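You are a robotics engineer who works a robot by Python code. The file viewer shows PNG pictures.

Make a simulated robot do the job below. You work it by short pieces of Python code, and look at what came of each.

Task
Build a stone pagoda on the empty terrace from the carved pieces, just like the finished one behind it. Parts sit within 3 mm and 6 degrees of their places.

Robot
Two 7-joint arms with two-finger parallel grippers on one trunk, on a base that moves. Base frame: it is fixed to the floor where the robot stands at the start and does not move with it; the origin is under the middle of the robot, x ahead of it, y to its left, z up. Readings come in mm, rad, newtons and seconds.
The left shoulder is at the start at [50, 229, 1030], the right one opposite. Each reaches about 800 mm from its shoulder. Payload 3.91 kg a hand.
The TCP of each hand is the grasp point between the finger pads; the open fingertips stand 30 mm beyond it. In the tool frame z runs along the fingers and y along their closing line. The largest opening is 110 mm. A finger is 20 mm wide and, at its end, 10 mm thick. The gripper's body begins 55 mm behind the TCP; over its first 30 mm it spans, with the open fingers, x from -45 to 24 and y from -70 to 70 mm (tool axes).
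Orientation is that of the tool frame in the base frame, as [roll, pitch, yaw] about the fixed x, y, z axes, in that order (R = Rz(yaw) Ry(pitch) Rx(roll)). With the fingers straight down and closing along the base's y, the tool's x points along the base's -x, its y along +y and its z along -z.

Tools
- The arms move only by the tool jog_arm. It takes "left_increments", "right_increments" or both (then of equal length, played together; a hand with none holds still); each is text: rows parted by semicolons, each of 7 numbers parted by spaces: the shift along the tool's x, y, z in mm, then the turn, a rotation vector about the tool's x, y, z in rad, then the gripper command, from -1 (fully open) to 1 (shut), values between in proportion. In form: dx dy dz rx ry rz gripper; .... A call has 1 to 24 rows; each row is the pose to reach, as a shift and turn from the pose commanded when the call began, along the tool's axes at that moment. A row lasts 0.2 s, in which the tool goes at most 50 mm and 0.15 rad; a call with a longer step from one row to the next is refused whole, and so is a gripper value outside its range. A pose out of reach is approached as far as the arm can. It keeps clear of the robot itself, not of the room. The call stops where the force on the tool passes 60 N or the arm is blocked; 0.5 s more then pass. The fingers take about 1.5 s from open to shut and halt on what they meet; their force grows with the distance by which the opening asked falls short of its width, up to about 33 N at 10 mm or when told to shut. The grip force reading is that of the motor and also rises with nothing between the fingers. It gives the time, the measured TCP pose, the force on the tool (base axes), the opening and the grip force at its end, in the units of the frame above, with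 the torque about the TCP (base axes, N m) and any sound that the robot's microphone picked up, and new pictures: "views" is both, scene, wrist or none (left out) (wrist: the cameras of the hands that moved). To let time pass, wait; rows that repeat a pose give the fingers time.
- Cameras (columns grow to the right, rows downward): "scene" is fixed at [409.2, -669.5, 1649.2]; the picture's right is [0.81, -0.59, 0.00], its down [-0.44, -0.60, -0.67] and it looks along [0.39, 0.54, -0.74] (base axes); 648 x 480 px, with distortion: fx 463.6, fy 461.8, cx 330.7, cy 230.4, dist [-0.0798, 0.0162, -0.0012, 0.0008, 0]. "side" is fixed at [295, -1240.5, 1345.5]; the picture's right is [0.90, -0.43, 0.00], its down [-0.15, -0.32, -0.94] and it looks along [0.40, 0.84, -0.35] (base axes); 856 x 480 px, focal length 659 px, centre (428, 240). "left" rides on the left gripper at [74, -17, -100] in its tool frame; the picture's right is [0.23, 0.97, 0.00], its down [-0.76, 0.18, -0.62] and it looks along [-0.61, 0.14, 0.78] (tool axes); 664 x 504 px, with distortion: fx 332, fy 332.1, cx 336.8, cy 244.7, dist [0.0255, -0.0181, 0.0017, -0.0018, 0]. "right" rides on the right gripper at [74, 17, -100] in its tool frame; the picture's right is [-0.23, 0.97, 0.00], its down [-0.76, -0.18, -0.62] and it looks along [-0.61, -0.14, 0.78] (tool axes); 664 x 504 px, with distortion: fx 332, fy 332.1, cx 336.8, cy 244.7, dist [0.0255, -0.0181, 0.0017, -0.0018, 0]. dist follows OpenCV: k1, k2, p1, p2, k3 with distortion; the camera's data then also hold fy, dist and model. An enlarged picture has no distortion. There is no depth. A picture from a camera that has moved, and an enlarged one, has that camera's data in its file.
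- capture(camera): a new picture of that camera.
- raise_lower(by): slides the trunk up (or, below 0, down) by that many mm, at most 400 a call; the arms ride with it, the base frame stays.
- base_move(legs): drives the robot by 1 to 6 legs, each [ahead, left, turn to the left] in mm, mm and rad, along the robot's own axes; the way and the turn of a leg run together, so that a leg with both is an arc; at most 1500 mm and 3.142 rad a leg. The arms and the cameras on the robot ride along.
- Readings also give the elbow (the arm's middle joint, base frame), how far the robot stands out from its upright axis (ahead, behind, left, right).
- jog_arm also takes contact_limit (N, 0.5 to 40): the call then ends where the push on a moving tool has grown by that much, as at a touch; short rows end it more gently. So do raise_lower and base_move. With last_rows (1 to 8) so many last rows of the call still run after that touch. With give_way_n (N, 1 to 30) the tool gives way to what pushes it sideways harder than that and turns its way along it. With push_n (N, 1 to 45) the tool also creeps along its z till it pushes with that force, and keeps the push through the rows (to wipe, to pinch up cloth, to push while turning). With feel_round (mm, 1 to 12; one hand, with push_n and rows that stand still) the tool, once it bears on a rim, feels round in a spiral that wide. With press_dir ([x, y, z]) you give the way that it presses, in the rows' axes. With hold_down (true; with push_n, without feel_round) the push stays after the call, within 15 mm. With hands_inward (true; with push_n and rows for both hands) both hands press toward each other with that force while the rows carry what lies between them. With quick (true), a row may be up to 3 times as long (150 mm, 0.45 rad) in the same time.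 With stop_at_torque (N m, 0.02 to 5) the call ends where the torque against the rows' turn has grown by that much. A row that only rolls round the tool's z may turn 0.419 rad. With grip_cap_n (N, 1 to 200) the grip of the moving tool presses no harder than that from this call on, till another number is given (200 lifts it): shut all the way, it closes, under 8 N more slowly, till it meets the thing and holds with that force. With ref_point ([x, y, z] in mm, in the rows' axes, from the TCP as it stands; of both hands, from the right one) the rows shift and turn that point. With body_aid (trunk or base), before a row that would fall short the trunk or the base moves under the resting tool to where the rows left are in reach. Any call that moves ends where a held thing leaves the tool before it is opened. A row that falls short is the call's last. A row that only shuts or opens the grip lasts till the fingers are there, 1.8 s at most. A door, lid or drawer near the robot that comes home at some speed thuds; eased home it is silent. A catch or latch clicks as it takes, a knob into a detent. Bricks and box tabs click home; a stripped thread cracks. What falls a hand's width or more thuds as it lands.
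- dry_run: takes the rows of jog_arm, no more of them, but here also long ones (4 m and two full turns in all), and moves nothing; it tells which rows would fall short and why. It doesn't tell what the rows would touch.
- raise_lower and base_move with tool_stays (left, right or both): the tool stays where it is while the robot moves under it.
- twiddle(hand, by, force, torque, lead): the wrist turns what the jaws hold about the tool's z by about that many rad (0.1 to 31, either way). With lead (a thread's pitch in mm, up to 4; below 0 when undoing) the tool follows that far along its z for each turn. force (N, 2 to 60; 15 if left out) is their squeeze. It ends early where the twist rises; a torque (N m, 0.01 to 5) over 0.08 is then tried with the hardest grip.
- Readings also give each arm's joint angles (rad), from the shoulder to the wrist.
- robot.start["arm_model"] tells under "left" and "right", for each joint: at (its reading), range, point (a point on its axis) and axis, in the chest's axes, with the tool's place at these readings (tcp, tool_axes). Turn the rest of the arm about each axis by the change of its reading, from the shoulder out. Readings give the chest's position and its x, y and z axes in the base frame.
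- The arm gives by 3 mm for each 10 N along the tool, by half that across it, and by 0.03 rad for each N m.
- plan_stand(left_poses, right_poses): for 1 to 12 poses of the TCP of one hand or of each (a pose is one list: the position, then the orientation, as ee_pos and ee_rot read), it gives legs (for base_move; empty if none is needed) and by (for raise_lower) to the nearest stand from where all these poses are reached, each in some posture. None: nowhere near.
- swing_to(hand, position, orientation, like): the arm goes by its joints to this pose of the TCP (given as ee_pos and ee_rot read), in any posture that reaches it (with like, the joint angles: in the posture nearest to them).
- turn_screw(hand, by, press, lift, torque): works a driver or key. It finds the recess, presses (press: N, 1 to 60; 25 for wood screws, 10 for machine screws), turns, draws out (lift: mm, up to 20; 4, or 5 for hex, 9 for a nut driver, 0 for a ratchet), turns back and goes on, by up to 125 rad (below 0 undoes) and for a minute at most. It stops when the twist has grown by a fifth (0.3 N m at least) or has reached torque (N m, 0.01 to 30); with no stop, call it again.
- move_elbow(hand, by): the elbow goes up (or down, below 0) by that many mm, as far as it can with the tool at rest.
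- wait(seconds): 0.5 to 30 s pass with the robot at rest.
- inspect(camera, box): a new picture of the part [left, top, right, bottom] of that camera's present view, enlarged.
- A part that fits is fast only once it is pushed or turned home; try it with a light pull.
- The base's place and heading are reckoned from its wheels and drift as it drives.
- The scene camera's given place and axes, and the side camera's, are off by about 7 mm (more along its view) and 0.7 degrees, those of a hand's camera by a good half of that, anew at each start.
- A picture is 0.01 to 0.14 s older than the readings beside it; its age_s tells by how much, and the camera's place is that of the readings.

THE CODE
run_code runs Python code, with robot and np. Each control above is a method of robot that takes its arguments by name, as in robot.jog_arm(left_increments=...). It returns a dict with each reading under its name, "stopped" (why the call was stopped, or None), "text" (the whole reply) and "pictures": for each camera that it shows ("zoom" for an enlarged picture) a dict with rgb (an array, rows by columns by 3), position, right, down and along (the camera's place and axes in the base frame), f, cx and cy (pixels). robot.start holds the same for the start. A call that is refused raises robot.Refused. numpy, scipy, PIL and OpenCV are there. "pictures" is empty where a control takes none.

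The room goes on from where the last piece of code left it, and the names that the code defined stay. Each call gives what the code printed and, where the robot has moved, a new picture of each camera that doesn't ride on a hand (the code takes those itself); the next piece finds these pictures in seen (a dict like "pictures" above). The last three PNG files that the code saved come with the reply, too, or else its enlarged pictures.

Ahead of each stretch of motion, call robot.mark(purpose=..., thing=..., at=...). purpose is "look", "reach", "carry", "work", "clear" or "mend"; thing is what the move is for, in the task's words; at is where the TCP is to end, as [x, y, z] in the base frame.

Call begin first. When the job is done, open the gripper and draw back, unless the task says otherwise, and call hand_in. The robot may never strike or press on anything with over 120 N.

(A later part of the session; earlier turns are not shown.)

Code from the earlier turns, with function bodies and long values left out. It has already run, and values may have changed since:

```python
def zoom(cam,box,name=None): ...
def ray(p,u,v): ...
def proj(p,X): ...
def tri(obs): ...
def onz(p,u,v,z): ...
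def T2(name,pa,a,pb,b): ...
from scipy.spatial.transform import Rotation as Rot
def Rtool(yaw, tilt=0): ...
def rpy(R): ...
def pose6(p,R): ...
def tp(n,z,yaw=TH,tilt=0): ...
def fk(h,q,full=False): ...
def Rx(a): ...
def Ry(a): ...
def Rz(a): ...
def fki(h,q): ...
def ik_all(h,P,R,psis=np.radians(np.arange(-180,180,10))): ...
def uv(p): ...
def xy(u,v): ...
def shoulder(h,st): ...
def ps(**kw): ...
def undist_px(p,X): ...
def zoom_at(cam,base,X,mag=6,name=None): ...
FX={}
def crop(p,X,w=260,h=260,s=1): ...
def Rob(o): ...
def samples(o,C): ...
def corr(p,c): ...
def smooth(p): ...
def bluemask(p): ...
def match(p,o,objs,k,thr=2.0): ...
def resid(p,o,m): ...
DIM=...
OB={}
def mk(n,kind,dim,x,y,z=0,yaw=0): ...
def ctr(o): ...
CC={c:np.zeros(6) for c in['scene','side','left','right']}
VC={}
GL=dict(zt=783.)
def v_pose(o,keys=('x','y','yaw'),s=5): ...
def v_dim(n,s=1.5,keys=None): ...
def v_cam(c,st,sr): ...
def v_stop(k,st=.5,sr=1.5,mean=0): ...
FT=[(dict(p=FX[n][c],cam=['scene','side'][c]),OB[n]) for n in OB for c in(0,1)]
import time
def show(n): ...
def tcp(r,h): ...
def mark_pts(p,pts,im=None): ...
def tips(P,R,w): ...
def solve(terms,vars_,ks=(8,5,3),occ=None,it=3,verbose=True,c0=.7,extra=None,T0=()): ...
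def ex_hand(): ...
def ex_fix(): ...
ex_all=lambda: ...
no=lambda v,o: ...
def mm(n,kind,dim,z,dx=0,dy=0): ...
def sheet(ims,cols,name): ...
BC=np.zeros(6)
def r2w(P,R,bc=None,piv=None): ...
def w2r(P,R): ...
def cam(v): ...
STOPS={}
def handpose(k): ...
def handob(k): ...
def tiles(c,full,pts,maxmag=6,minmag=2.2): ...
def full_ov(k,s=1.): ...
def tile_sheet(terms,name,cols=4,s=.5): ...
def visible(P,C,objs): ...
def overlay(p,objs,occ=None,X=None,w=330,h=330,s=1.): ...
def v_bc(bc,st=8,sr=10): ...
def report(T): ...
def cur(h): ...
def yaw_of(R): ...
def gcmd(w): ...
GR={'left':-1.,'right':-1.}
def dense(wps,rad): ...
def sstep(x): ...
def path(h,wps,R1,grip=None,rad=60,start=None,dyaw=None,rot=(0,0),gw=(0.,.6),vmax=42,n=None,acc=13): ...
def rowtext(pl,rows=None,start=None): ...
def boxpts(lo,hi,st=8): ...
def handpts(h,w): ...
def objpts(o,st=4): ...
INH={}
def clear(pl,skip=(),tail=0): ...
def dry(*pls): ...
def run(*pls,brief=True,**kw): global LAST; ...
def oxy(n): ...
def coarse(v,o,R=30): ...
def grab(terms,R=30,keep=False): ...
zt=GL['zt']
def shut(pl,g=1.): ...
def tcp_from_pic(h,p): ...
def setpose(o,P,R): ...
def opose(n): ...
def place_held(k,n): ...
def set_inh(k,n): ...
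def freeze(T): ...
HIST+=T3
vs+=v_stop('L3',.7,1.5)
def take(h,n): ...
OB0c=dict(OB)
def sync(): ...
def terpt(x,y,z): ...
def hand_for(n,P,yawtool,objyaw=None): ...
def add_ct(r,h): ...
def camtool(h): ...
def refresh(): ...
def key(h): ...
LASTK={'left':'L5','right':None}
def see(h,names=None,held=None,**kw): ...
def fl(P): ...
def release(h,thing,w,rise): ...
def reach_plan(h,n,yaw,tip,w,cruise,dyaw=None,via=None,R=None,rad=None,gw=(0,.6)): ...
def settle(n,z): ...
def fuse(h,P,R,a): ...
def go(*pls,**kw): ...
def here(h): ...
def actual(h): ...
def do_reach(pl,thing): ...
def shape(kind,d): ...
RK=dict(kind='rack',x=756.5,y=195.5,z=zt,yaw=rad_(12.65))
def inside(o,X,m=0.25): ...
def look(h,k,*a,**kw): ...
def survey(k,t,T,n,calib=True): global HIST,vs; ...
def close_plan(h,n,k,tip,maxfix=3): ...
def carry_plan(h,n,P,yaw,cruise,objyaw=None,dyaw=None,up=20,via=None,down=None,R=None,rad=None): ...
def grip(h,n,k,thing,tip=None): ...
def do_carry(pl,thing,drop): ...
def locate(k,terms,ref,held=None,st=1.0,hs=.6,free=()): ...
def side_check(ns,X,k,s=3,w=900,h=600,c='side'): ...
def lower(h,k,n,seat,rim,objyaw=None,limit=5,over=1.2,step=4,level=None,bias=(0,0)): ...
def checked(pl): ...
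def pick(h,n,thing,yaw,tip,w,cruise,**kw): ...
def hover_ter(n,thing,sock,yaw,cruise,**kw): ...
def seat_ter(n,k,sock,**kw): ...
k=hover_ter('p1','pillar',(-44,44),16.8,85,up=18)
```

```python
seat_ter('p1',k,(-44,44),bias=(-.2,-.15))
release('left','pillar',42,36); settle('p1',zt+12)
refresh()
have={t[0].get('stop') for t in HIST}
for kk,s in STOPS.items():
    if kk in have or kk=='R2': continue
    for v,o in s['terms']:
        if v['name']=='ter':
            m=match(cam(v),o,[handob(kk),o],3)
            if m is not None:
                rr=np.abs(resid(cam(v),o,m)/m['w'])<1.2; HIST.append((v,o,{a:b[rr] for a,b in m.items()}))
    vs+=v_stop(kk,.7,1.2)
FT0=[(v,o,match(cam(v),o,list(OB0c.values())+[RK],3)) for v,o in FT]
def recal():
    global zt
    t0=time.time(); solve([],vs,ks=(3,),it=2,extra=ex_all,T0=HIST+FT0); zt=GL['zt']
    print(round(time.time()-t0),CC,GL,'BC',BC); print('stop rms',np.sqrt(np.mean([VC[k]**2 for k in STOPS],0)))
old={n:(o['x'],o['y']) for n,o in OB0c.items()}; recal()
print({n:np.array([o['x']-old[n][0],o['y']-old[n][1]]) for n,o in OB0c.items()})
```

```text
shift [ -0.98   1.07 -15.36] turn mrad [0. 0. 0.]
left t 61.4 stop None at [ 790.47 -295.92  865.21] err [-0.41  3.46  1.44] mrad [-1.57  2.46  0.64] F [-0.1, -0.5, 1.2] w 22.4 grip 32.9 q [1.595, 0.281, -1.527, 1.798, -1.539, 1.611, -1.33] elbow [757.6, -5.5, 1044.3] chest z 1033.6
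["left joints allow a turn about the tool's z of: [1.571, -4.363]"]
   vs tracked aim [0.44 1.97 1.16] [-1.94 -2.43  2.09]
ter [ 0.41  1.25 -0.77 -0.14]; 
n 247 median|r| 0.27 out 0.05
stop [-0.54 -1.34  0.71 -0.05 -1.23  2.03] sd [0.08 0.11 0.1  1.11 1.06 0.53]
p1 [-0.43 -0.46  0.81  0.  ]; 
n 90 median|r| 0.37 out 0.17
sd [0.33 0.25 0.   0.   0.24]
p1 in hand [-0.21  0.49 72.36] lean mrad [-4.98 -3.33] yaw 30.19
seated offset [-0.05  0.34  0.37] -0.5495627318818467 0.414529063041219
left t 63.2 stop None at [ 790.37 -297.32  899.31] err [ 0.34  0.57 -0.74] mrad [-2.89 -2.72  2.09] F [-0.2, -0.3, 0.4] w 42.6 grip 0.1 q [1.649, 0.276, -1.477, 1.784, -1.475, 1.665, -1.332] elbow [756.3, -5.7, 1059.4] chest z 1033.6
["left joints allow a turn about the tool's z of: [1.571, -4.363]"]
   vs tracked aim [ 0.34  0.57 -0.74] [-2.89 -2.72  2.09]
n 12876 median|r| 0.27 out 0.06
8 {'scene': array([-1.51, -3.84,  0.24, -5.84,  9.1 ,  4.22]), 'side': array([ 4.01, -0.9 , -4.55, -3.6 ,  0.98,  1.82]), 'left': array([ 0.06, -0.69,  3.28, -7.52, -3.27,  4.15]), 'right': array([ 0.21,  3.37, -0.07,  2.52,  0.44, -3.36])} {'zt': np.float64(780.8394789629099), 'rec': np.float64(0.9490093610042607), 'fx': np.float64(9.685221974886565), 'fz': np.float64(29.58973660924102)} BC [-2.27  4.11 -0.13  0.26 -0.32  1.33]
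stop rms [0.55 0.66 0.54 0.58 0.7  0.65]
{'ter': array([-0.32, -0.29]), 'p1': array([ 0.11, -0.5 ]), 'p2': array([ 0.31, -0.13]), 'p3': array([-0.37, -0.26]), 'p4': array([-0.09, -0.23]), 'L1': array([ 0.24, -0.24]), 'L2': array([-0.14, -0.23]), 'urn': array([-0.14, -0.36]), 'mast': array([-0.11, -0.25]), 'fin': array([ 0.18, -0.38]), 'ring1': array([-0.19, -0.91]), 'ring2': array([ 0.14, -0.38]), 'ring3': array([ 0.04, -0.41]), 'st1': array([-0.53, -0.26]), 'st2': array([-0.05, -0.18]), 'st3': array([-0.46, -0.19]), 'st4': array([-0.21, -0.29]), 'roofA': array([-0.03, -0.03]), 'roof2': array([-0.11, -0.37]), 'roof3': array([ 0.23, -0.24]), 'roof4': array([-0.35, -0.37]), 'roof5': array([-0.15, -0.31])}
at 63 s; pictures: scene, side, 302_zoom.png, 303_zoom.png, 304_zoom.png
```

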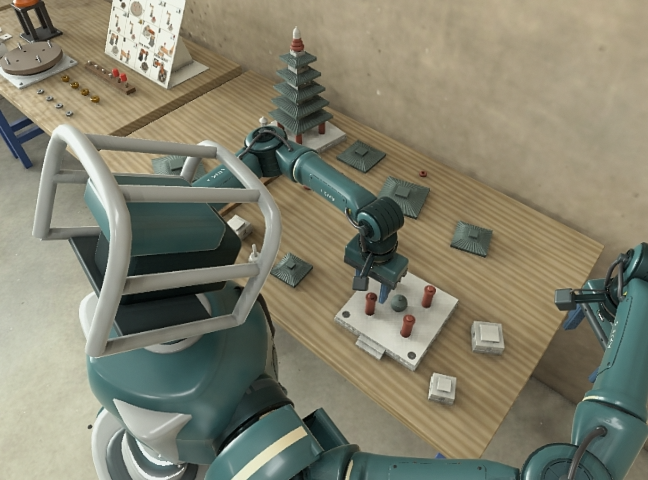

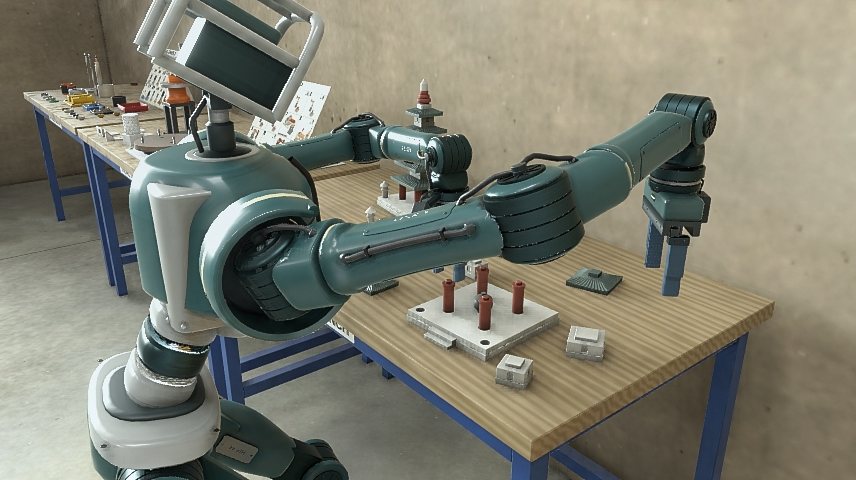

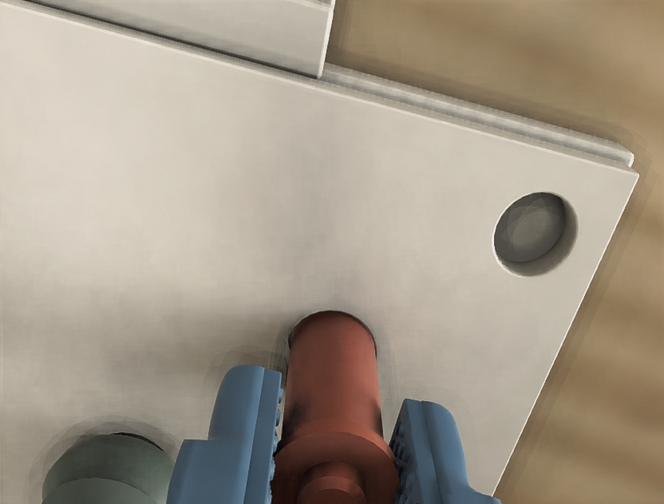

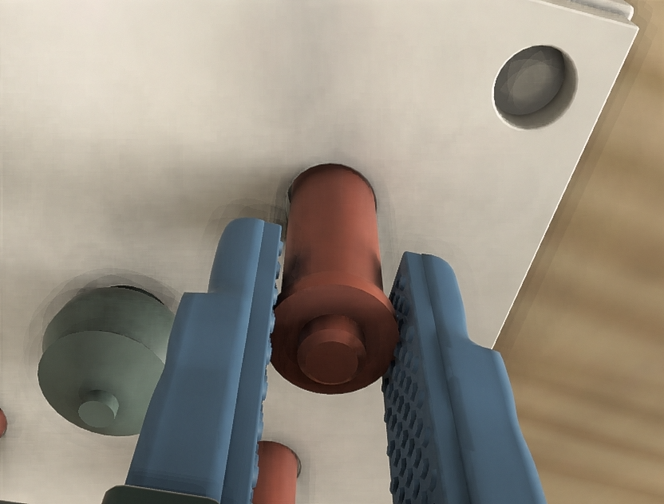

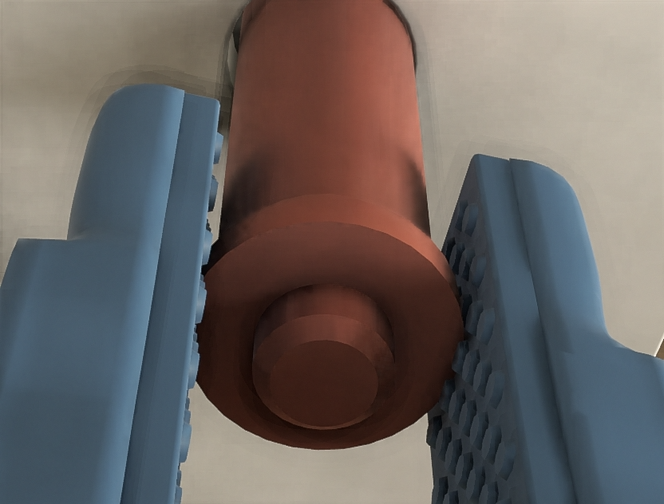

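```python
for n in('urn','p1','p2','p3','p4'): settle(n,zt+12)
k,t=pick('left','L2','lantern',50,30,48,110); grip('left','L2',k,'lantern')
k=hover_ter('L2','lantern',(-80,-80),55,112,up=18,down=50)
```

```text
left 18 rows; near: {'fing-L2': (11.0, 16.5), 'fing-rack': (19.6, 17), 'fing-p1': (20.2, 0), 'fing-table': (34.0, 17)}
left t 67.2 stop None at [837.84 212.48 846.55] err [-0.92 -0.42  1.71] mrad [-2.42  1.15 -0.74] F [0.6, -0.1, 0.1] w 47.6 grip 0.0 q [1.463, 1.344, -1.431, 1.475, -1.595, 1.604, -2.142] elbow [540.5, 227.7, 1028.5] chest z 1033.6
["left joints allow a turn about the tool's z of: [0.873, -5.061]"]
   vs tracked aim [-0.92 -0.42  1.71] [-2.42  1.15 -0.74]
L2 [ 0.54 -0.23 -1.46  0.  ]; ring1 [ 0.07 -0.02 -1.27  0.  ]; roofA [ 0.79 -1.75  0.05  0.19]; 
n 175 median|r| 0.37 out 0.08
stop [-0.27  0.16  1.47 -0.1  -0.53 -0.5 ]
L2 in hand [-0.95  0.09 62.  ] lean mrad [ 2.5 -0.5] yaw 40.02
line-up [0. 0. 0.] 0
left t 67.9 stop None at [837.84 212.58 846.55] err [-0.65 -0.2   1.19] mrad [-1.69  0.81 -0.52] F [-0.7, 0.4, -0.2] w 23.8 grip 33.2 q [1.463, 1.344, -1.431, 1.475, -1.595, 1.602, -2.143] elbow [540.5, 227.7, 1028.5] chest z 1033.6
["left joints allow a turn about the tool's z of: [0.873, -5.061]"]
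   vs tracked aim [-0.65 -0.2   1.19] [-1.69  0.81 -0.52]
left 22 rows; near: {'held-rack': (0.7, 0), 'held-ter': (6.5, 21), 'held-table': (10.3, 0), 'held-p2': (22.3, 17.5), 'fing-rack': (28.0, 0), 'fing-p2': (28.5, 21), 'held-p1': (30.1, 14.5), 'fing-ter': (38.4, 21), 'fing-table': (42.3, 0)}
left t 72.7 stop None at [ 793.59 -428.49  868.96] err [ 1.28  0.02 -1.88] mrad [ 2.69  0.53 -1.01] F [0.7, 0.9, -1.7] w 23.8 grip 33.0 q [1.653, -0.147, -1.576, 1.358, -1.485, 1.571, -0.682] elbow [756.1, -134.3, 1055.8] chest z 1032.3
["left joints allow a turn about the tool's z of: [2.269, -3.665]"]
   vs tracked aim [ 1.28  0.02 -1.88] [ 2.69  0.53 -1.01]
ter [-0.45  0.2  -0.41  0.07]; 
n 111 median|r| 0.28 out 0.0
stop [ 0.36 -0.15  0.32  0.36  0.13 -0.85] sd [0.13 0.15 0.41 1.39 1.46 0.71]
L2 [-0.1  -0.09  0.12  0.  ]; 
n 93 median|r| 0.29 out 0.03
sd [0.05 0.12 0.   0.   0.29]
L2 in hand [-0.83 -0.01 61.97] lean mrad [1.67 1.36] yaw 40.02
offset [ 1.82 -0.89  4.44] 0.32203443071027543 0.276891136591817
at 73 s; pictures: scene, side, a.png
```

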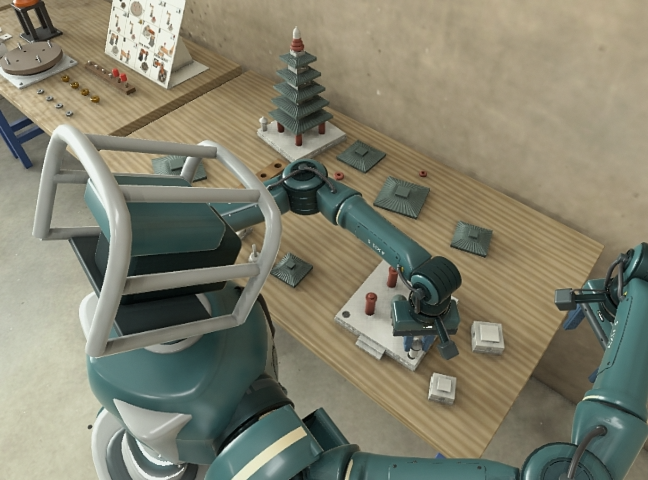

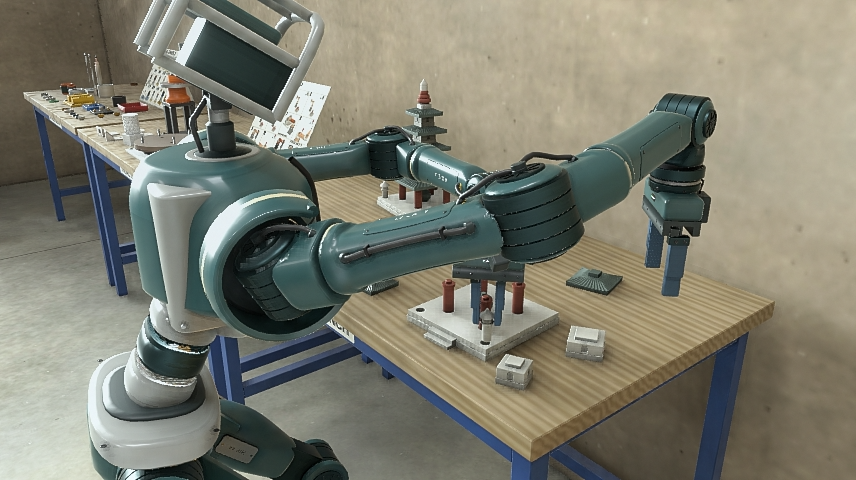

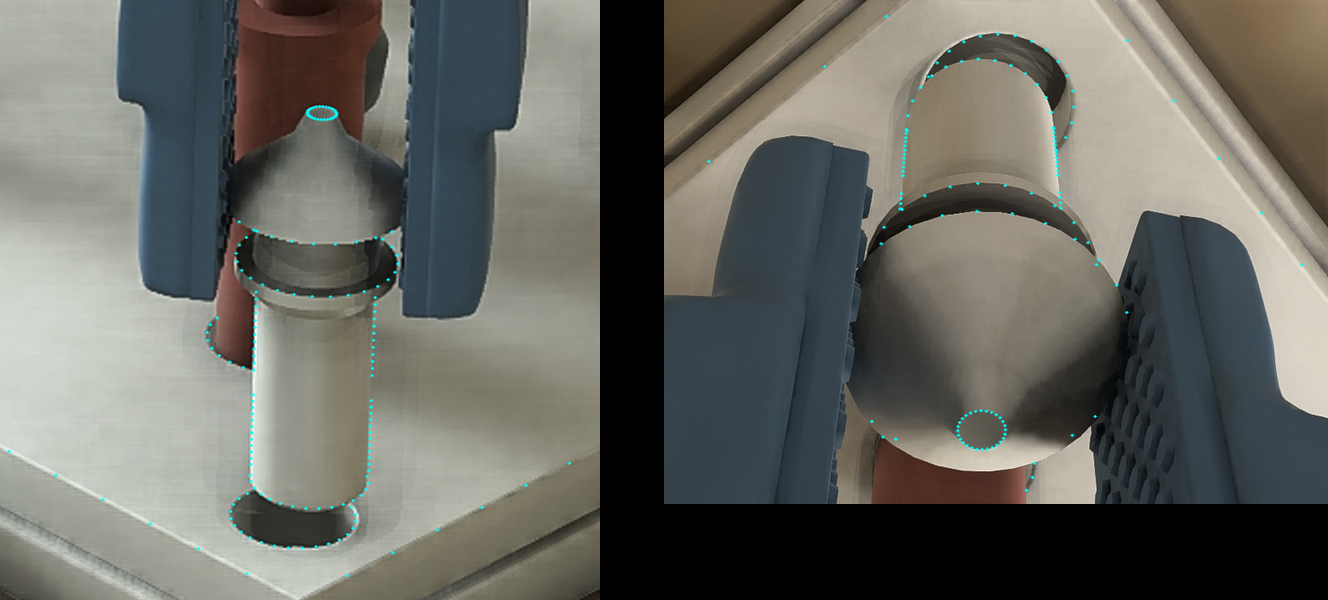

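```python
seat_ter('L2',k,(-80,-80),bias=(-.1,-.15))
release('left','lantern',44,36); settle('L2',zt+12)
k,t=pick('left','L1','lantern',50,30,48,112); grip('left','L1',k,'lantern')
k=hover_ter('L1','lantern',(-80,80),-10,80,up=18)
```

```text
shift [ -1.92   0.74 -14.44] turn mrad [0. 0. 0.]
left t 74.1 stop None at [ 792.19 -426.49  854.96] err [-0.16  2.19  1.36] mrad [-2.41  0.1   7.32] F [-0.1, 0.0, 2.3] w 23.8 grip 33.3 q [1.63, -0.14, -1.599, 1.374, -1.504, 1.546, -0.667] elbow [757.6, -133.2, 1049.9] chest z 1032.3
["left joints allow a turn about the tool's z of: [2.269, -3.665]"]
   vs tracked aim [1.4  1.29 0.33] [-1.15  1.27  5.29]
ter [ 0.07  1.61 -0.55 -0.04]; 
n 108 median|r| 0.43 out 0.01
stop [-0.03 -1.64  0.67 -0.2  -0.07  0.45] sd [0.11 0.19 0.4  1.46 1.46 0.86]
L2 [-0.02 -0.05  0.07  0.  ]; 
n 67 median|r| 0.3 out 0.04
sd [0.09 0.18 0.   0.   0.25]
L2 in hand [-0.69 -0.03 62.03] lean mrad [-1.67  1.61] yaw 40.02
seated offset [-0.02  0.37 -0.46] -2.825978810593093 0.4164522007561893
left t 75.9 stop None at [ 792.08 -427.1   890.76] err [1.29 0.68 0.13] mrad [-2.8   2.41  5.29] F [-0.3, -0.2, 0.0] w 44.0 grip 0.1 q [1.688, -0.14, -1.546, 1.365, -1.457, 1.6, -0.67] elbow [759.4, -133.6, 1069.4] chest z 1032.3
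["left joints allow a turn about the tool's z of: [2.269, -3.665]"]
   vs tracked aim [1.29 0.68 0.13] [-2.8   2.41  5.29]
left 20 rows; near: {'fing-L1': (11.0, 18.5), 'fing-rack': (19.6, 19), 'fing-L2': (26.0, 0), 'fing-p1': (30.1, 4.5), 'fing-p2': (30.2, 2.5), 'fing-st2': (32.3, 19), 'fing-table': (34.0, 19)}
left t 80.3 stop None at [672.99 175.46 846.48] err [-1.93 -0.86  1.64] mrad [4.1  1.15 1.26] F [-0.3, -0.8, 0.3] w 47.7 grip 0.0 q [1.576, 1.864, -1.557, 2.135, -1.567, 1.588, -1.997] elbow [384.4, 233.6, 1031.0] chest z 1030.1
["left joints allow a turn about the tool's z of: [0.873, -4.887]"]
   vs tracked aim [-1.93 -0.86  1.64] [4.1  1.15 1.26]
L1 [ 1.02  0.65 -0.94  0.  ]; fin [ 0.93  0.55 -0.77  0.  ]; st2 [-0.02  0.98  1.05 -0.04]; 
n 210 median|r| 0.47 out 0.2
stop [-0.76 -0.66  0.56 -1.21 -0.33  0.55]
L1 in hand [-0.3  -1.02 61.68] lean mrad [-3.06  3.27] yaw 39.76
line-up [ 0.   -1.02  0.  ] 0
left t 81.2 stop None at [675.99 176.36 846.08] err [0.87 0.96 0.75] mrad [2.87 0.8  0.88] F [-0.1, 0.0, 0.0] w 24.1 grip 32.9 q [1.574, 1.857, -1.555, 2.135, -1.567, 1.588, -1.991] elbow [384.6, 233.2, 1030.3] chest z 1030.1
["left joints allow a turn about the tool's z of: [0.873, -4.887]"]
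   vs tracked aim [0.87 0.96 0.75] [2.87 0.8  0.88]
left 17 rows; near: {'held-rack': (1.3, 0), 'held-ter': (6.4, 16), 'held-table': (9.9, 0), 'fing-p1': (25.0, 16), 'held-p1': (25.9, 16), 'fing-rack': (27.2, 0), 'held-mast': (31.3, 6.5), 'fing-ter': (38.0, 16), 'fing-table': (41.5, 0), 'fing-st2': (42.9, 0), 'held-st2': (43.6, 3.5)}
left t 84.9 stop None at [ 746.28 -275.05  868.79] err [ 0.15 -0.26 -1.73] mrad [1.75 0.5  0.28] F [0.8, -1.0, -0.5] w 24.1 grip 32.8 q [1.628, 0.36, -1.529, 2.0, -1.499, 1.609, -1.676] elbow [748.9, 19.0, 1045.7] chest z 1031.0
["left joints allow a turn about the tool's z of: [1.222, -4.712]"]
   vs tracked aim [ 0.15 -0.26 -1.73] [1.75 0.5  0.28]
ter [-0.14 -0.57 -0.49 -0.05]; 
n 123 median|r| 0.14 out 0.02
stop [ 0.1   0.51  0.48 -0.31 -0.09  0.61] sd [0.14 0.14 0.26 1.35 1.45 0.81]
L1 [-0.    2.14 -0.26  0.  ]; 
n 69 median|r| 0.6 out 0.2
sd [0.19 0.06 0.   0.   0.44]
L1 in hand [ 0.25  2.47 61.72] lean mrad [ -5.49 -22.47] yaw 39.76
offset [0.72 1.77 5.23] 25.77859076582064 -1.7109485722449262
at 85 s; pictures: scene, side, a.png
```

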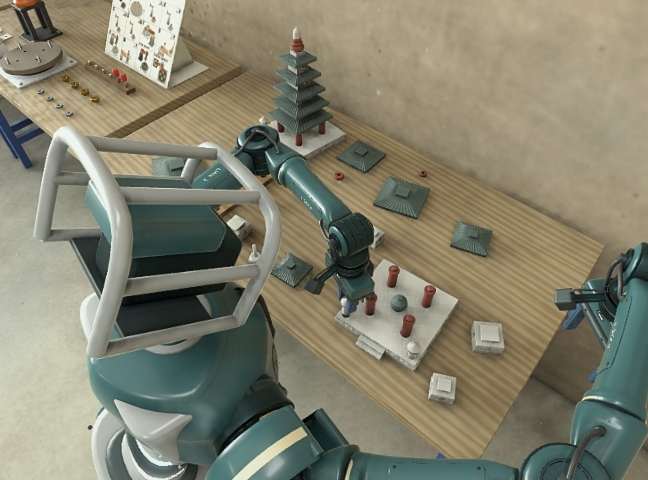

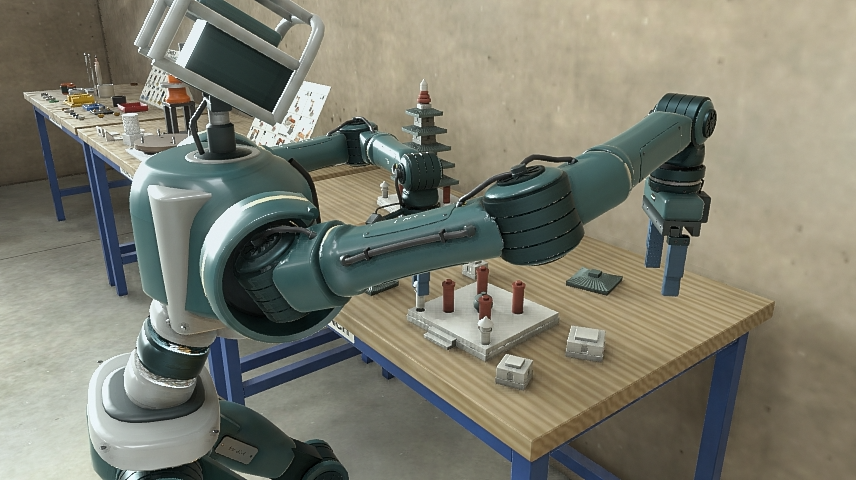

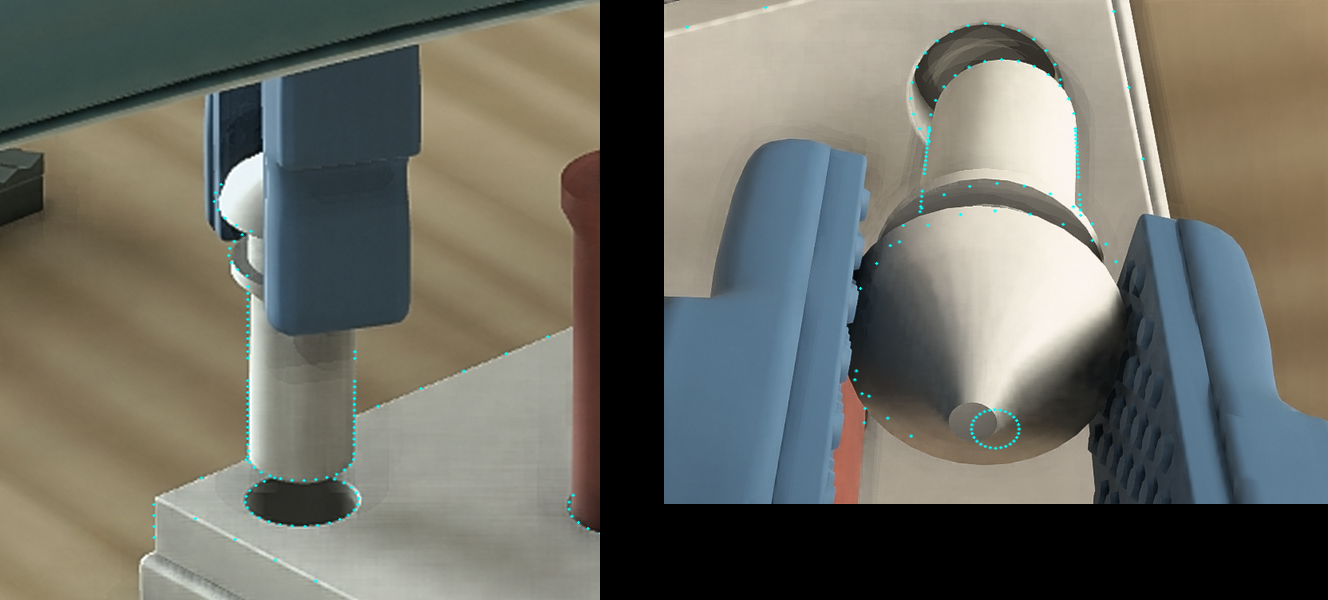

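```python
o=OB['L1']; o['rx']=.057; o['ry']=-.008
tu=[t for t in STOPS[k]['terms'] if t[0]['name']=='L1']
TU,sd=solve(tu,v_pose(o,('x','y','rx','ry'),2)+v_pose(o,('z',),.5),ks=(12,8,5,3),it=2); set_inh(k,'L1')
print('offset',opose('L1')[0]-terpt(-80,80,22),1000*o['rx'],1000*o['ry'])
im,v=side_check(['L1','ter'],terpt(-80,80,55),k,2,600,600)
sheet([im,overlay(cam(tu[0][0]),[o,OB['ter']],tu[0][0]['occ'])],2,'a.png')
```

```text
n 97 median|r| 0.21 out 0.03
L1 in hand [ 0.09  2.73 62.04] lean mrad [ -2.9 -60.3] yaw 39.81
offset [0.93 2.   4.92] 62.627981479153576 -10.809928725718457
at 85 s; pictures: a.png
```

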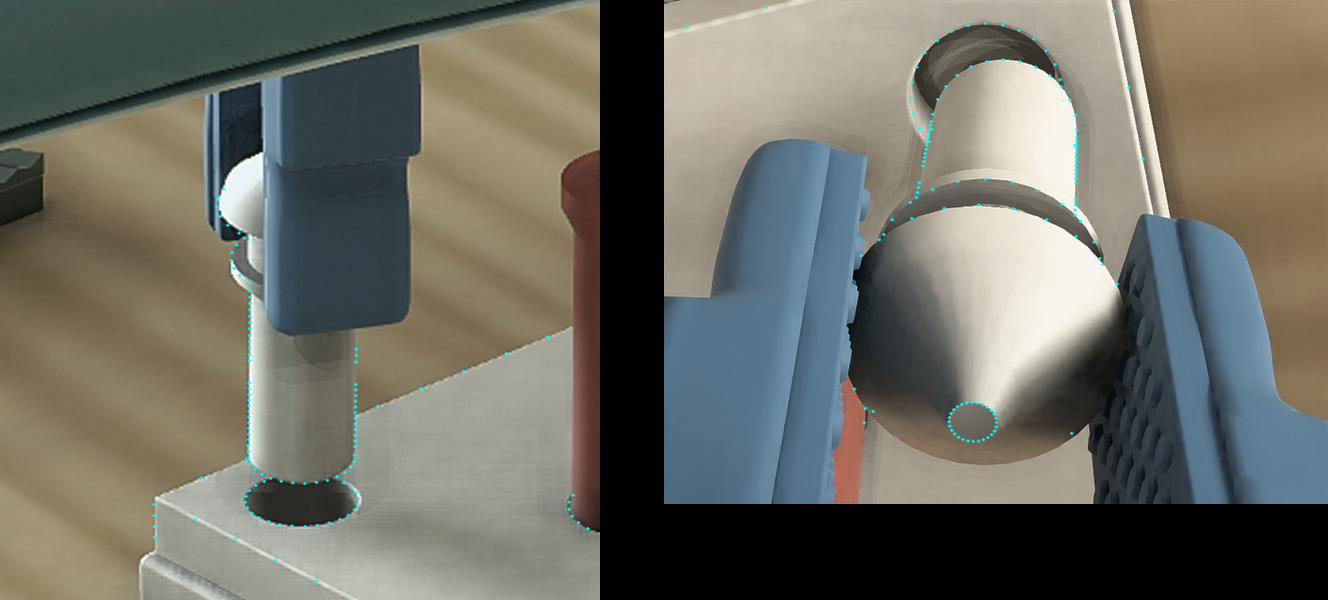

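```python
def lower(h,k,n,seat,rim,objyaw=None,limit=5,over=1.2,step=4,level=None,bias=(0,0),slow=0):
    """from the hover: line up above the rim, then go straight down to the seat"""
    S=handpose(k); o=OB[n]; tilt=np.hypot(o.get('rx',0),o.get('ry',0))
    if level is None: level=tilt>.012
    Rt=S[1]
    if level: Rt=Rot.from_rotvec([-o['rx'],-o['ry'],0]).as_matrix()@Rt
    if objyaw is not None:
        d=(objyaw-o['yaw']+np.pi/4)%(np.pi/2)-np.pi/4
        if abs(d)>.003: Rt=Rz(d)@Rt
    Pt=seat-Rt@INH[n][0]+[*bias,0]
    now=o['z']-seat[2]; z1=max(now-2,min(now,rim+2)); zs=[z1]
    if z1>rim+1.2: zs.append(rim+.5)
    for i in range(slow): zs.append(zs[-1]-1.5)
    N=int(np.ceil((zs[-1]+over)/step)); zs+=[zs[-1]-(zs[-1]+over)*(i+1)/N for i in range(N)]
    pl=dict(h=h,start=S,rows=[(Pt+[0,0,z],Rt,GR[h]) for z in zs]); print('shift',Pt-S[0],'turn mrad',1000*Rot.from_matrix(Rt@S[1].T).as_rotvec())
    return go(pl,contact_limit=limit)
seat_ter('L1',k,(-80,80),bias=(-.1,-.15))
k=LASTK['left']; im,v=side_check(['L1','ter'],terpt(-80,80,45),k,2,600,600); tu=STOPS[k]['terms'][-1]
sheet([im,overlay(cam(tu[0]),[OB['L1'],OB['ter']],tu[0]['occ'])],2,'a.png')
```

```text
shift [ -0.35   1.74 -14.86] turn mrad [-62.63  10.81  -0.  ]
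left t 86.3 stop None at [ 746.19 -272.25  855.09] err [-0.44  1.55  1.36] mrad [ 0.29 -4.49  0.53] F [0.2, -0.8, 2.2] w 24.1 grip 33.5 q [1.58, 0.408, -1.532, 2.035, -1.545, 1.545, -1.691] elbow [744.6, 33.9, 1034.4] chest z 1031.0
["left joints allow a turn about the tool's z of: [1.222, -4.712]"]
   vs tracked aim [0.36 0.87 1.15] [-0.23 -4.28  1.02]
ter [-0.03 -0.24  0.38 -0.07]; 
n 127 median|r| 0.33 out 0.03
stop [ 0.01  0.13 -0.42 -0.36  0.16  0.85] sd [0.15 0.12 0.27 1.34 1.45 0.81]
L1 [ 0.05 -0.06 -0.05  0.  ]; 
n 65 median|r| 0.23 out 0.0
sd [0.2  0.06 0.   0.   0.26]
L1 in hand [ 0.06  2.67 62.07] lean mrad [ -3.05 -59.99] yaw 39.81
seated offset [0.03 0.3  0.08] 0.36364004309141135 -4.284436021533603
at 86 s; pictures: scene, side, a.png
```

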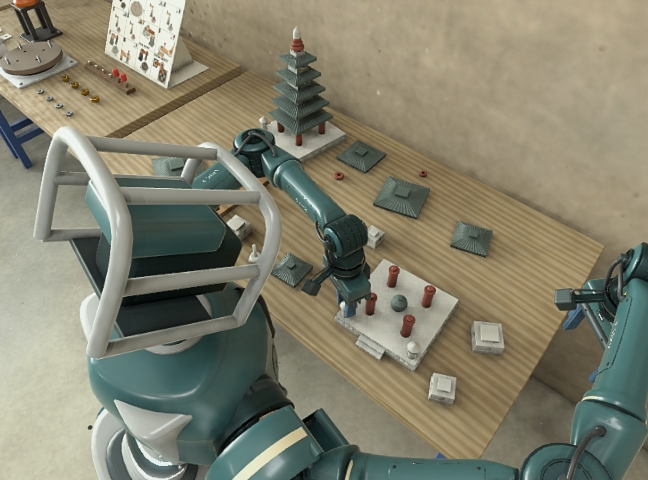

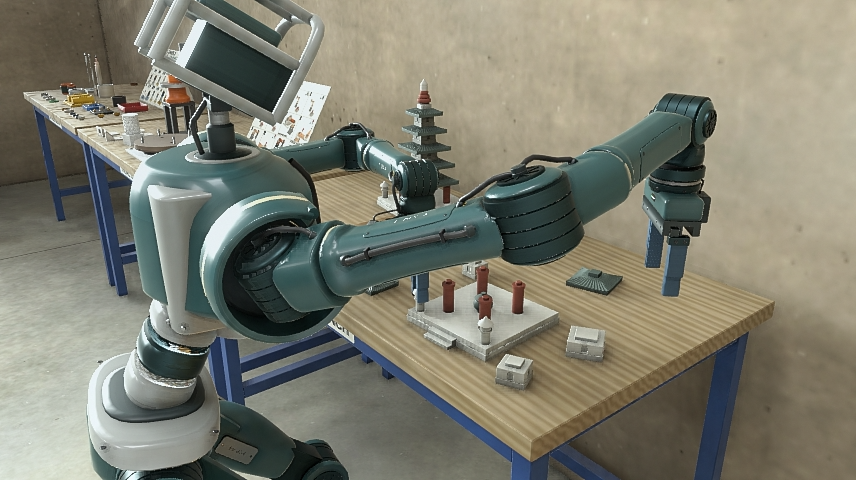

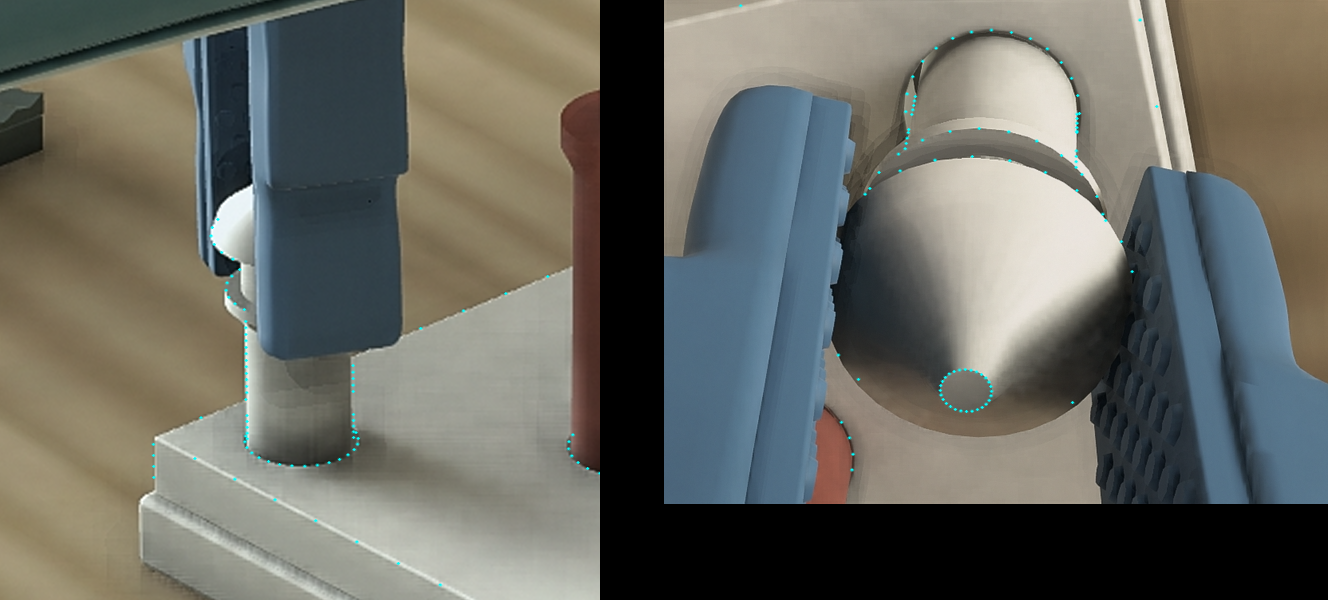

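```python
_samples0=samples
_shape2=shape
def shape(kind,d):
    E,S=_shape2(kind,d)
    if kind=='roof':
        E=E+[('eave',d['a'],d['ze'],d['up']),('sq',d['t'],d['zp'])]
        S=[('box',d['a'],0,d['a'],6.5),('box',d['a']-1,6.5,d['t']+4,d['zp']-1),('box',d['t'],0,d['t'],d['H']-1.2),S[3]]
    return E,S
def samples(o,C):
    if o['kind']!='roof': return _samples0(o,C)
    sk=o.get('skip',()); P,T,I=_samples0(dict(o,skip=(4,)),C); d=DIM[o['dim']]; R=Rob(o); s=np.linspace(-.96,.96,33); p=[];tt=[]
    for j in range(4):
        Q=Rz(j*np.pi/2); p.append(np.stack([d['a']+0*s,d['a']*s,d['ze']+d['up']*np.abs(s)**3],1)@Q.T); tt.append(np.tile(Q[:,1],(len(s),1)))
    p=np.vstack(p)@R.T+[o['x'],o['y'],o['z']]
    return np.vstack([P,p]),np.vstack([T,np.vstack(tt)@R.T]),np.r_[I,np.full(len(p),4)]
RF=['roofA','roof2','roof3','roof4','roof5']
for n in RF: DIM[n].update(ze=7.8,up=3.,zp=17.2)
vv=[]
for n in RF: vv+=v_dim(n,1,['ze','up','zp','t','H','a'])
rt=[(v,o) for v,o in FT if o['kind']=='roof']+[(v,o) for v,o,m in HIST if o['kind']=='roof']
solve(rt,vv,ks=(5,3),it=2)
for n in RF: print(n,{a:round(float(b),2) for a,b in DIM[n].items()})
release('left','lantern',44,36); settle('L1',zt+12)
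k,t=pick('left','roofA','largest roof',75.5,23,58,105)
sheet([full_ov(k)],1,'a.png'); tile_sheet(t,'b.png',3,.66)
```

```text
n 4197 median|r| 0.32 out 0.04
roofA {'a': 67.96, 't': 19.28, 'H': 27.02, 'ze': 7.61, 'up': 2.45, 'zp': 16.43}
roof2 {'a': 59.94, 't': 16.79, 'H': 26.13, 'ze': 7.64, 'up': 2.31, 'zp': 16.89}
roof3 {'a': 51.87, 't': 13.96, 'H': 26.34, 'ze': 7.8, 'up': 2.37, 'zp': 17.11}
roof4 {'a': 43.96, 't': 10.77, 'H': 25.94, 'ze': 7.51, 'up': 2.38, 'zp': 16.7}
roof5 {'a': 35.92, 't': 7.77, 'H': 25.94, 'ze': 7.52, 'up': 2.52, 'zp': 16.84}
left t 88.2 stop None at [ 746.77 -272.26  890.49] err [0.95 0.86 0.55] mrad [-0.23 -4.28 -0.98] F [-1.1, 0.0, 0.2] w 43.9 grip 0.1 q [1.637, 0.403, -1.471, 2.019, -1.461, 1.599, -1.693] elbow [744.6, 30.1, 1054.5] chest z 1030.9
["left joints allow a turn about the tool's z of: [1.222, -4.712]"]
   vs tracked aim [0.95 0.86 0.55] [-0.23 -4.28 -0.98]
left 21 rows; near: {'fing-roofA': (9.5, 20), 'fing-table': (23.0, 20), 'fing-L1': (26.3, 0), 'fing-p1': (30.4, 0)}
left t 92.9 stop None at [663.6  395.45 832.24] err [-0.11 -0.   -1.6 ] mrad [-1.53  0.75  3.2 ] F [0.5, -0.5, -0.1] w 57.1 grip 0.1 q [1.48, 1.778, -1.529, 1.306, -1.539, 1.532, -2.299] elbow [408.2, 235.1, 1034.6] chest z 1030.2
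["left joints allow a turn about the tool's z of: [0.698, -5.236]"]
   vs tracked aim [-0.1  -0.01 -1.6 ] [-1.53  0.75  3.2 ]
roofA [-0.11 -0.18  0.14  0.01]; 
n 632 median|r| 0.4 out 0.03
stop [ 0.13  0.19 -0.21 -2.26  2.1   0.  ]
roofA in hand [ 0.78 -0.89 51.73] lean mrad [4.25 1.07] yaw -0.04
at 93 s; pictures: scene, side, a.png, b.png
```

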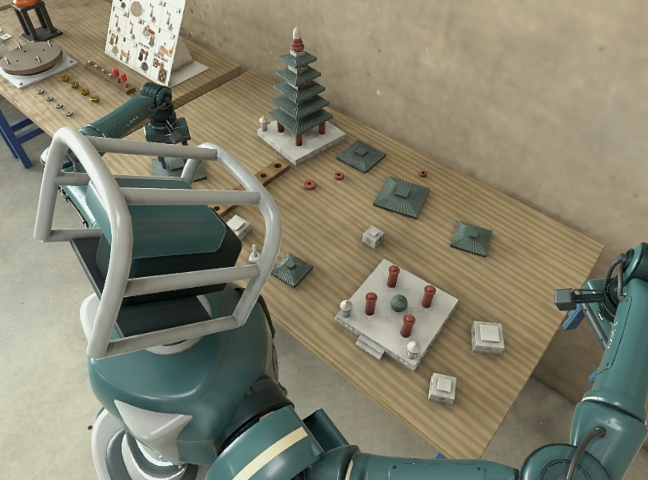

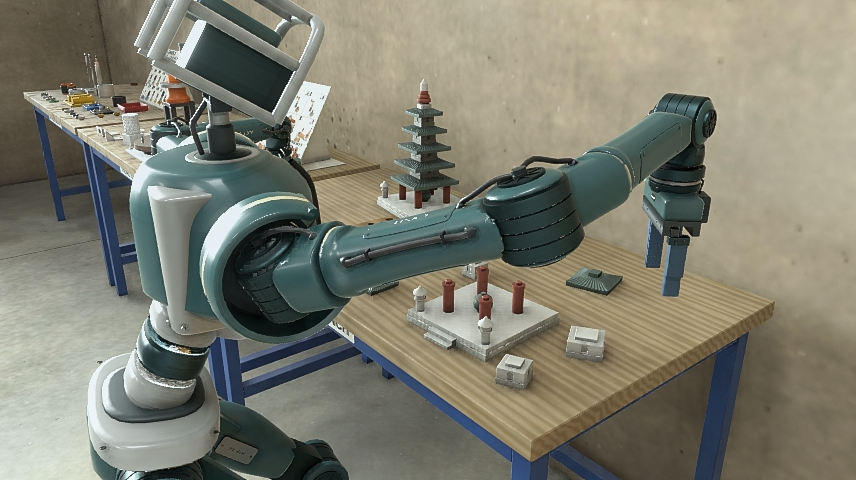

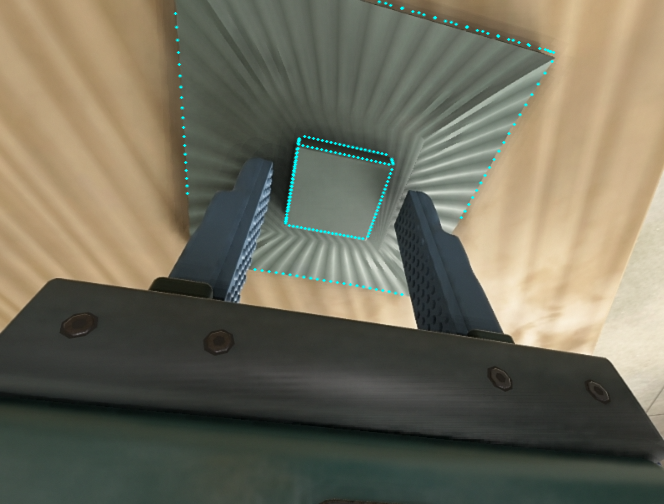

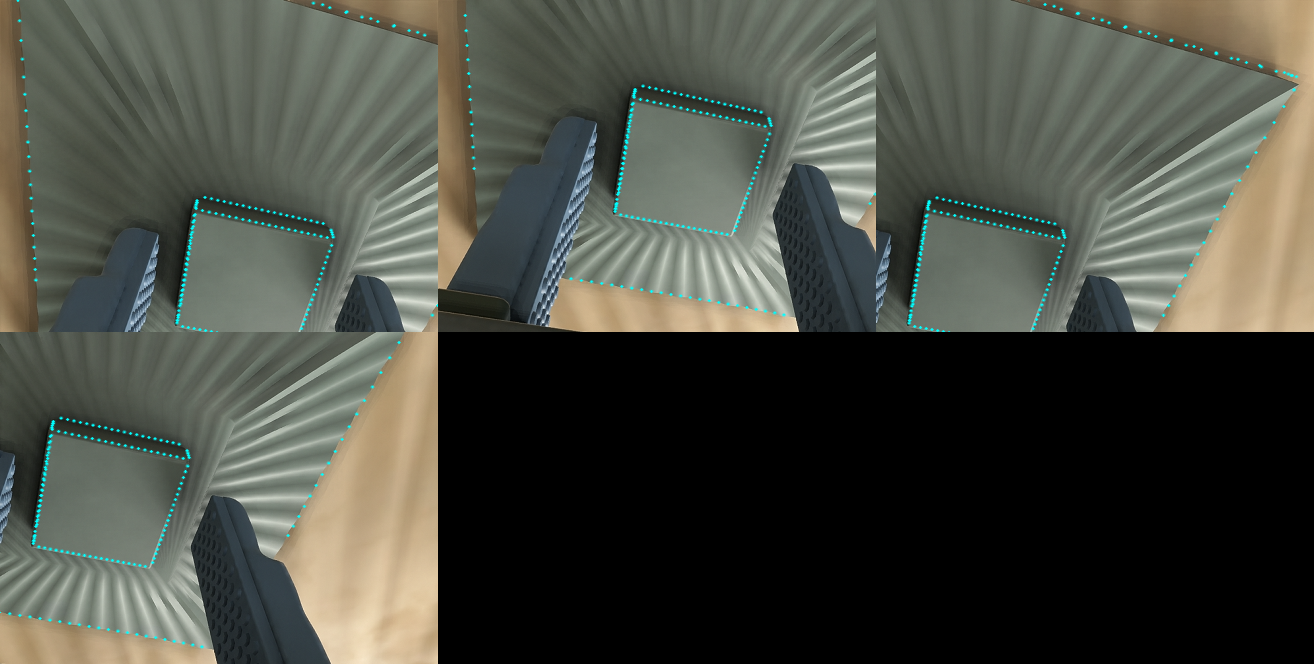

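```python
o=OB['roofA']; pf=cam(t[2][0]); pg=cam(t[1][0])
sheet([overlay(pf,[o],t[2][0]['occ']),overlay(pg,[o],t[1][0]['occ'])],2,'a.png')
vA=[dict(p=FX['roofA'][c],cam=['scene','side'][c]) for c in(0,1)]
sheet([overlay(cam(v),[o],[o],ctr(o),660,500,1.7) for v in vA],2,'b.png')
show('roofA')
```

```text
roofA [663.64 395.36 780.84 -14.45]
at 93 s; pictures: a.png, b.png
```

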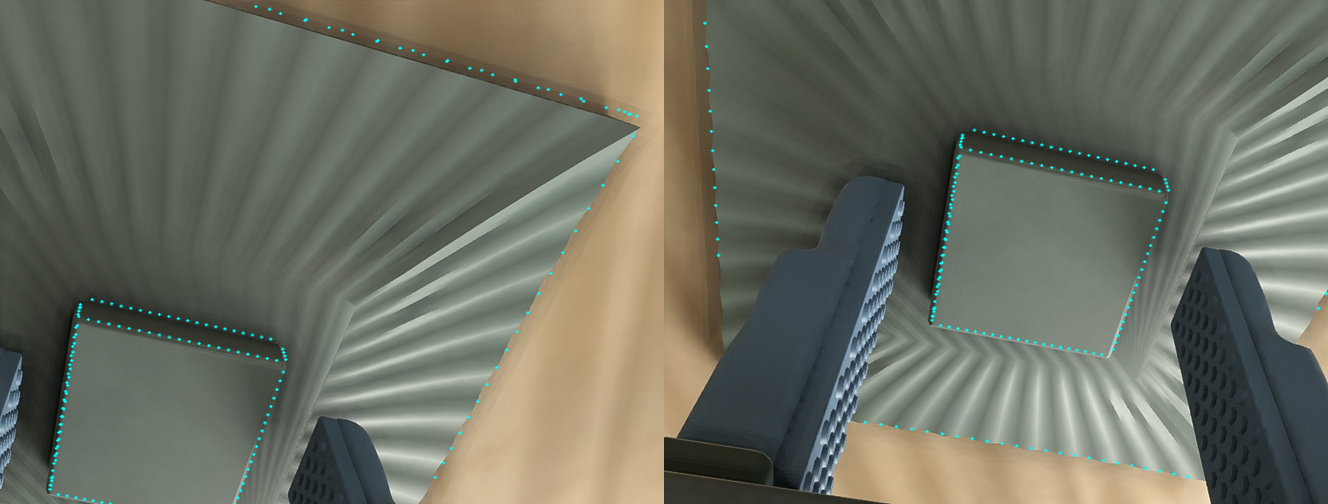

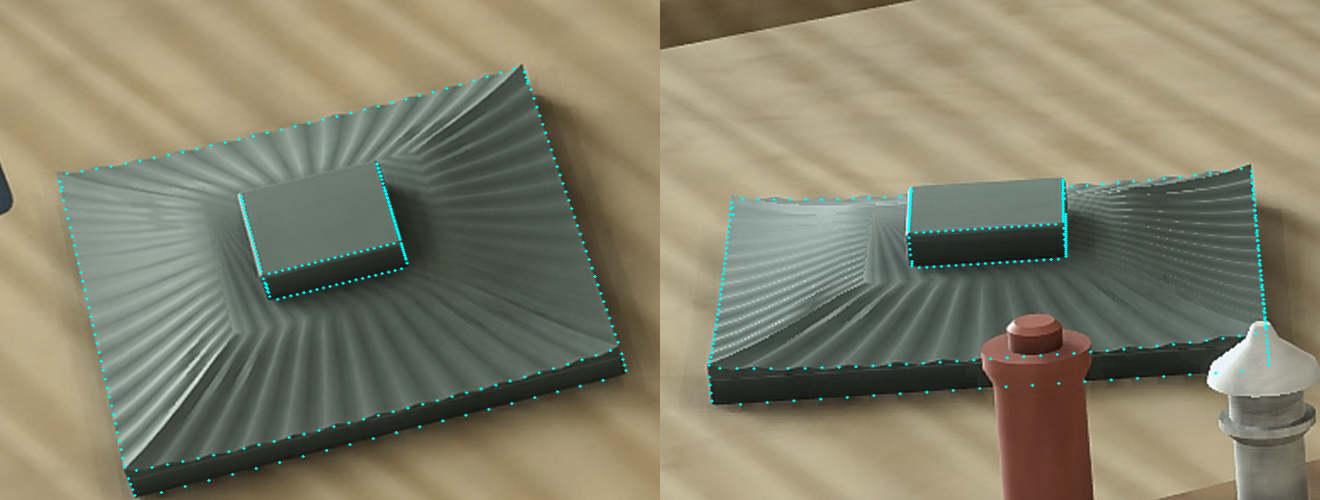

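```python
HIST=[x for x in HIST if x[0].get('stop')!=k]
def byedge(T):
    d={}
    for v,o,m in T:
        p=cam(v); r=resid(p,o,m)/m['w']; P,_,_=samples(o,p['position']); L=(P[m['idx']]-[o['x'],o['y'],o['z']])@Rob(o)
        side=np.where(abs(L[:,0])>abs(L[:,1]),np.where(L[:,0]>0,'+x','-x'),np.where(L[:,1]>0,'+y','-y'))
        for a,b,c in zip(m['I'],side,r): d.setdefault((int(a),str(b)),[]).append(c)
    print({a:(len(b),round(float(np.median(b)),1)) for a,b in sorted(d.items()) if len(b)>5})
DIM['roofA'].update(H=26.1,zp=17.)
VC[k][:]=[-.35,-1.3,1.5,0,0,0]
TT,sd=solve(t,v_stop(k,1.5,1.5),ks=(14,10,6,4),it=3); print(VC[k],sd); byedge(TT)
TT,sd=solve(t+[(v,o) for v in vA],v_stop(k,1.5,1.5)+v_pose(o,s=1)+v_dim('roofA',.5,['t','H','ze','up','zp','a']),ks=(6,4),it=3); print(VC[k],DIM['roofA']); byedge(TT[:len(t)]); set_inh(k,'roofA')
sheet([overlay(cam(t[2][0]),[o],t[2][0]['occ']),overlay(cam(t[1][0]),[o],t[1][0]['occ'])],2,'a.png')
```

```text
n 636 median|r| 0.58 out 0.07
[-0.17 -1.18 -0.08  1.57  1.93 -0.74] [0.04 0.05 0.08 1.07 1.01 0.82]
{(0, '-y'): (16, 1.3), (2, '+x'): (80, 0.2), (2, '+y'): (42, -1.2), (2, '-x'): (71, -1.3), (2, '-y'): (80, 0.2), (3, '+x'): (11, -0.2), (3, '+y'): (16, -0.1), (3, '-y'): (16, 1.4), (4, '+x'): (34, 0.8), (4, '+y'): (44, 1.3), (4, '-x'): (38, 1.1), (4, '-y'): (27, -0.6), (5, '+x'): (77, -0.7), (5, '-y'): (80, -0.5)}
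n 1197 median|r| 0.41 out 0.05
[-0.15 -0.94  0.4   1.16  2.52 -0.25] {'a': np.float64(68.05326304606011), 't': np.float64(19.385246887385573), 'H': np.float64(26.901103630445512), 'ze': np.float64(7.52858069508841), 'up': np.float64(2.434443828699), 'zp': np.float64(16.736828766755156)}
{(0, '-y'): (16, 1.6), (2, '+x'): (80, 0.5), (2, '+y'): (40, 0.1), (2, '-x'): (72, -0.1), (2, '-y'): (79, -0.0), (3, '+x'): (16, 0.2), (3, '-x'): (16, 0.4), (3, '-y'): (12, -0.2), (4, '+x'): (33, -0.2), (4, '+y'): (44, 0.3), (4, '-x'): (38, 0.3), (4, '-y'): (27, -0.3), (5, '+x'): (76, -0.6), (5, '-y'): (80, 0.7)}
roofA in hand [-0.46 -0.82 52.34] lean mrad [1.04 2.34] yaw -0.09
at 93 s; pictures: a.png
```

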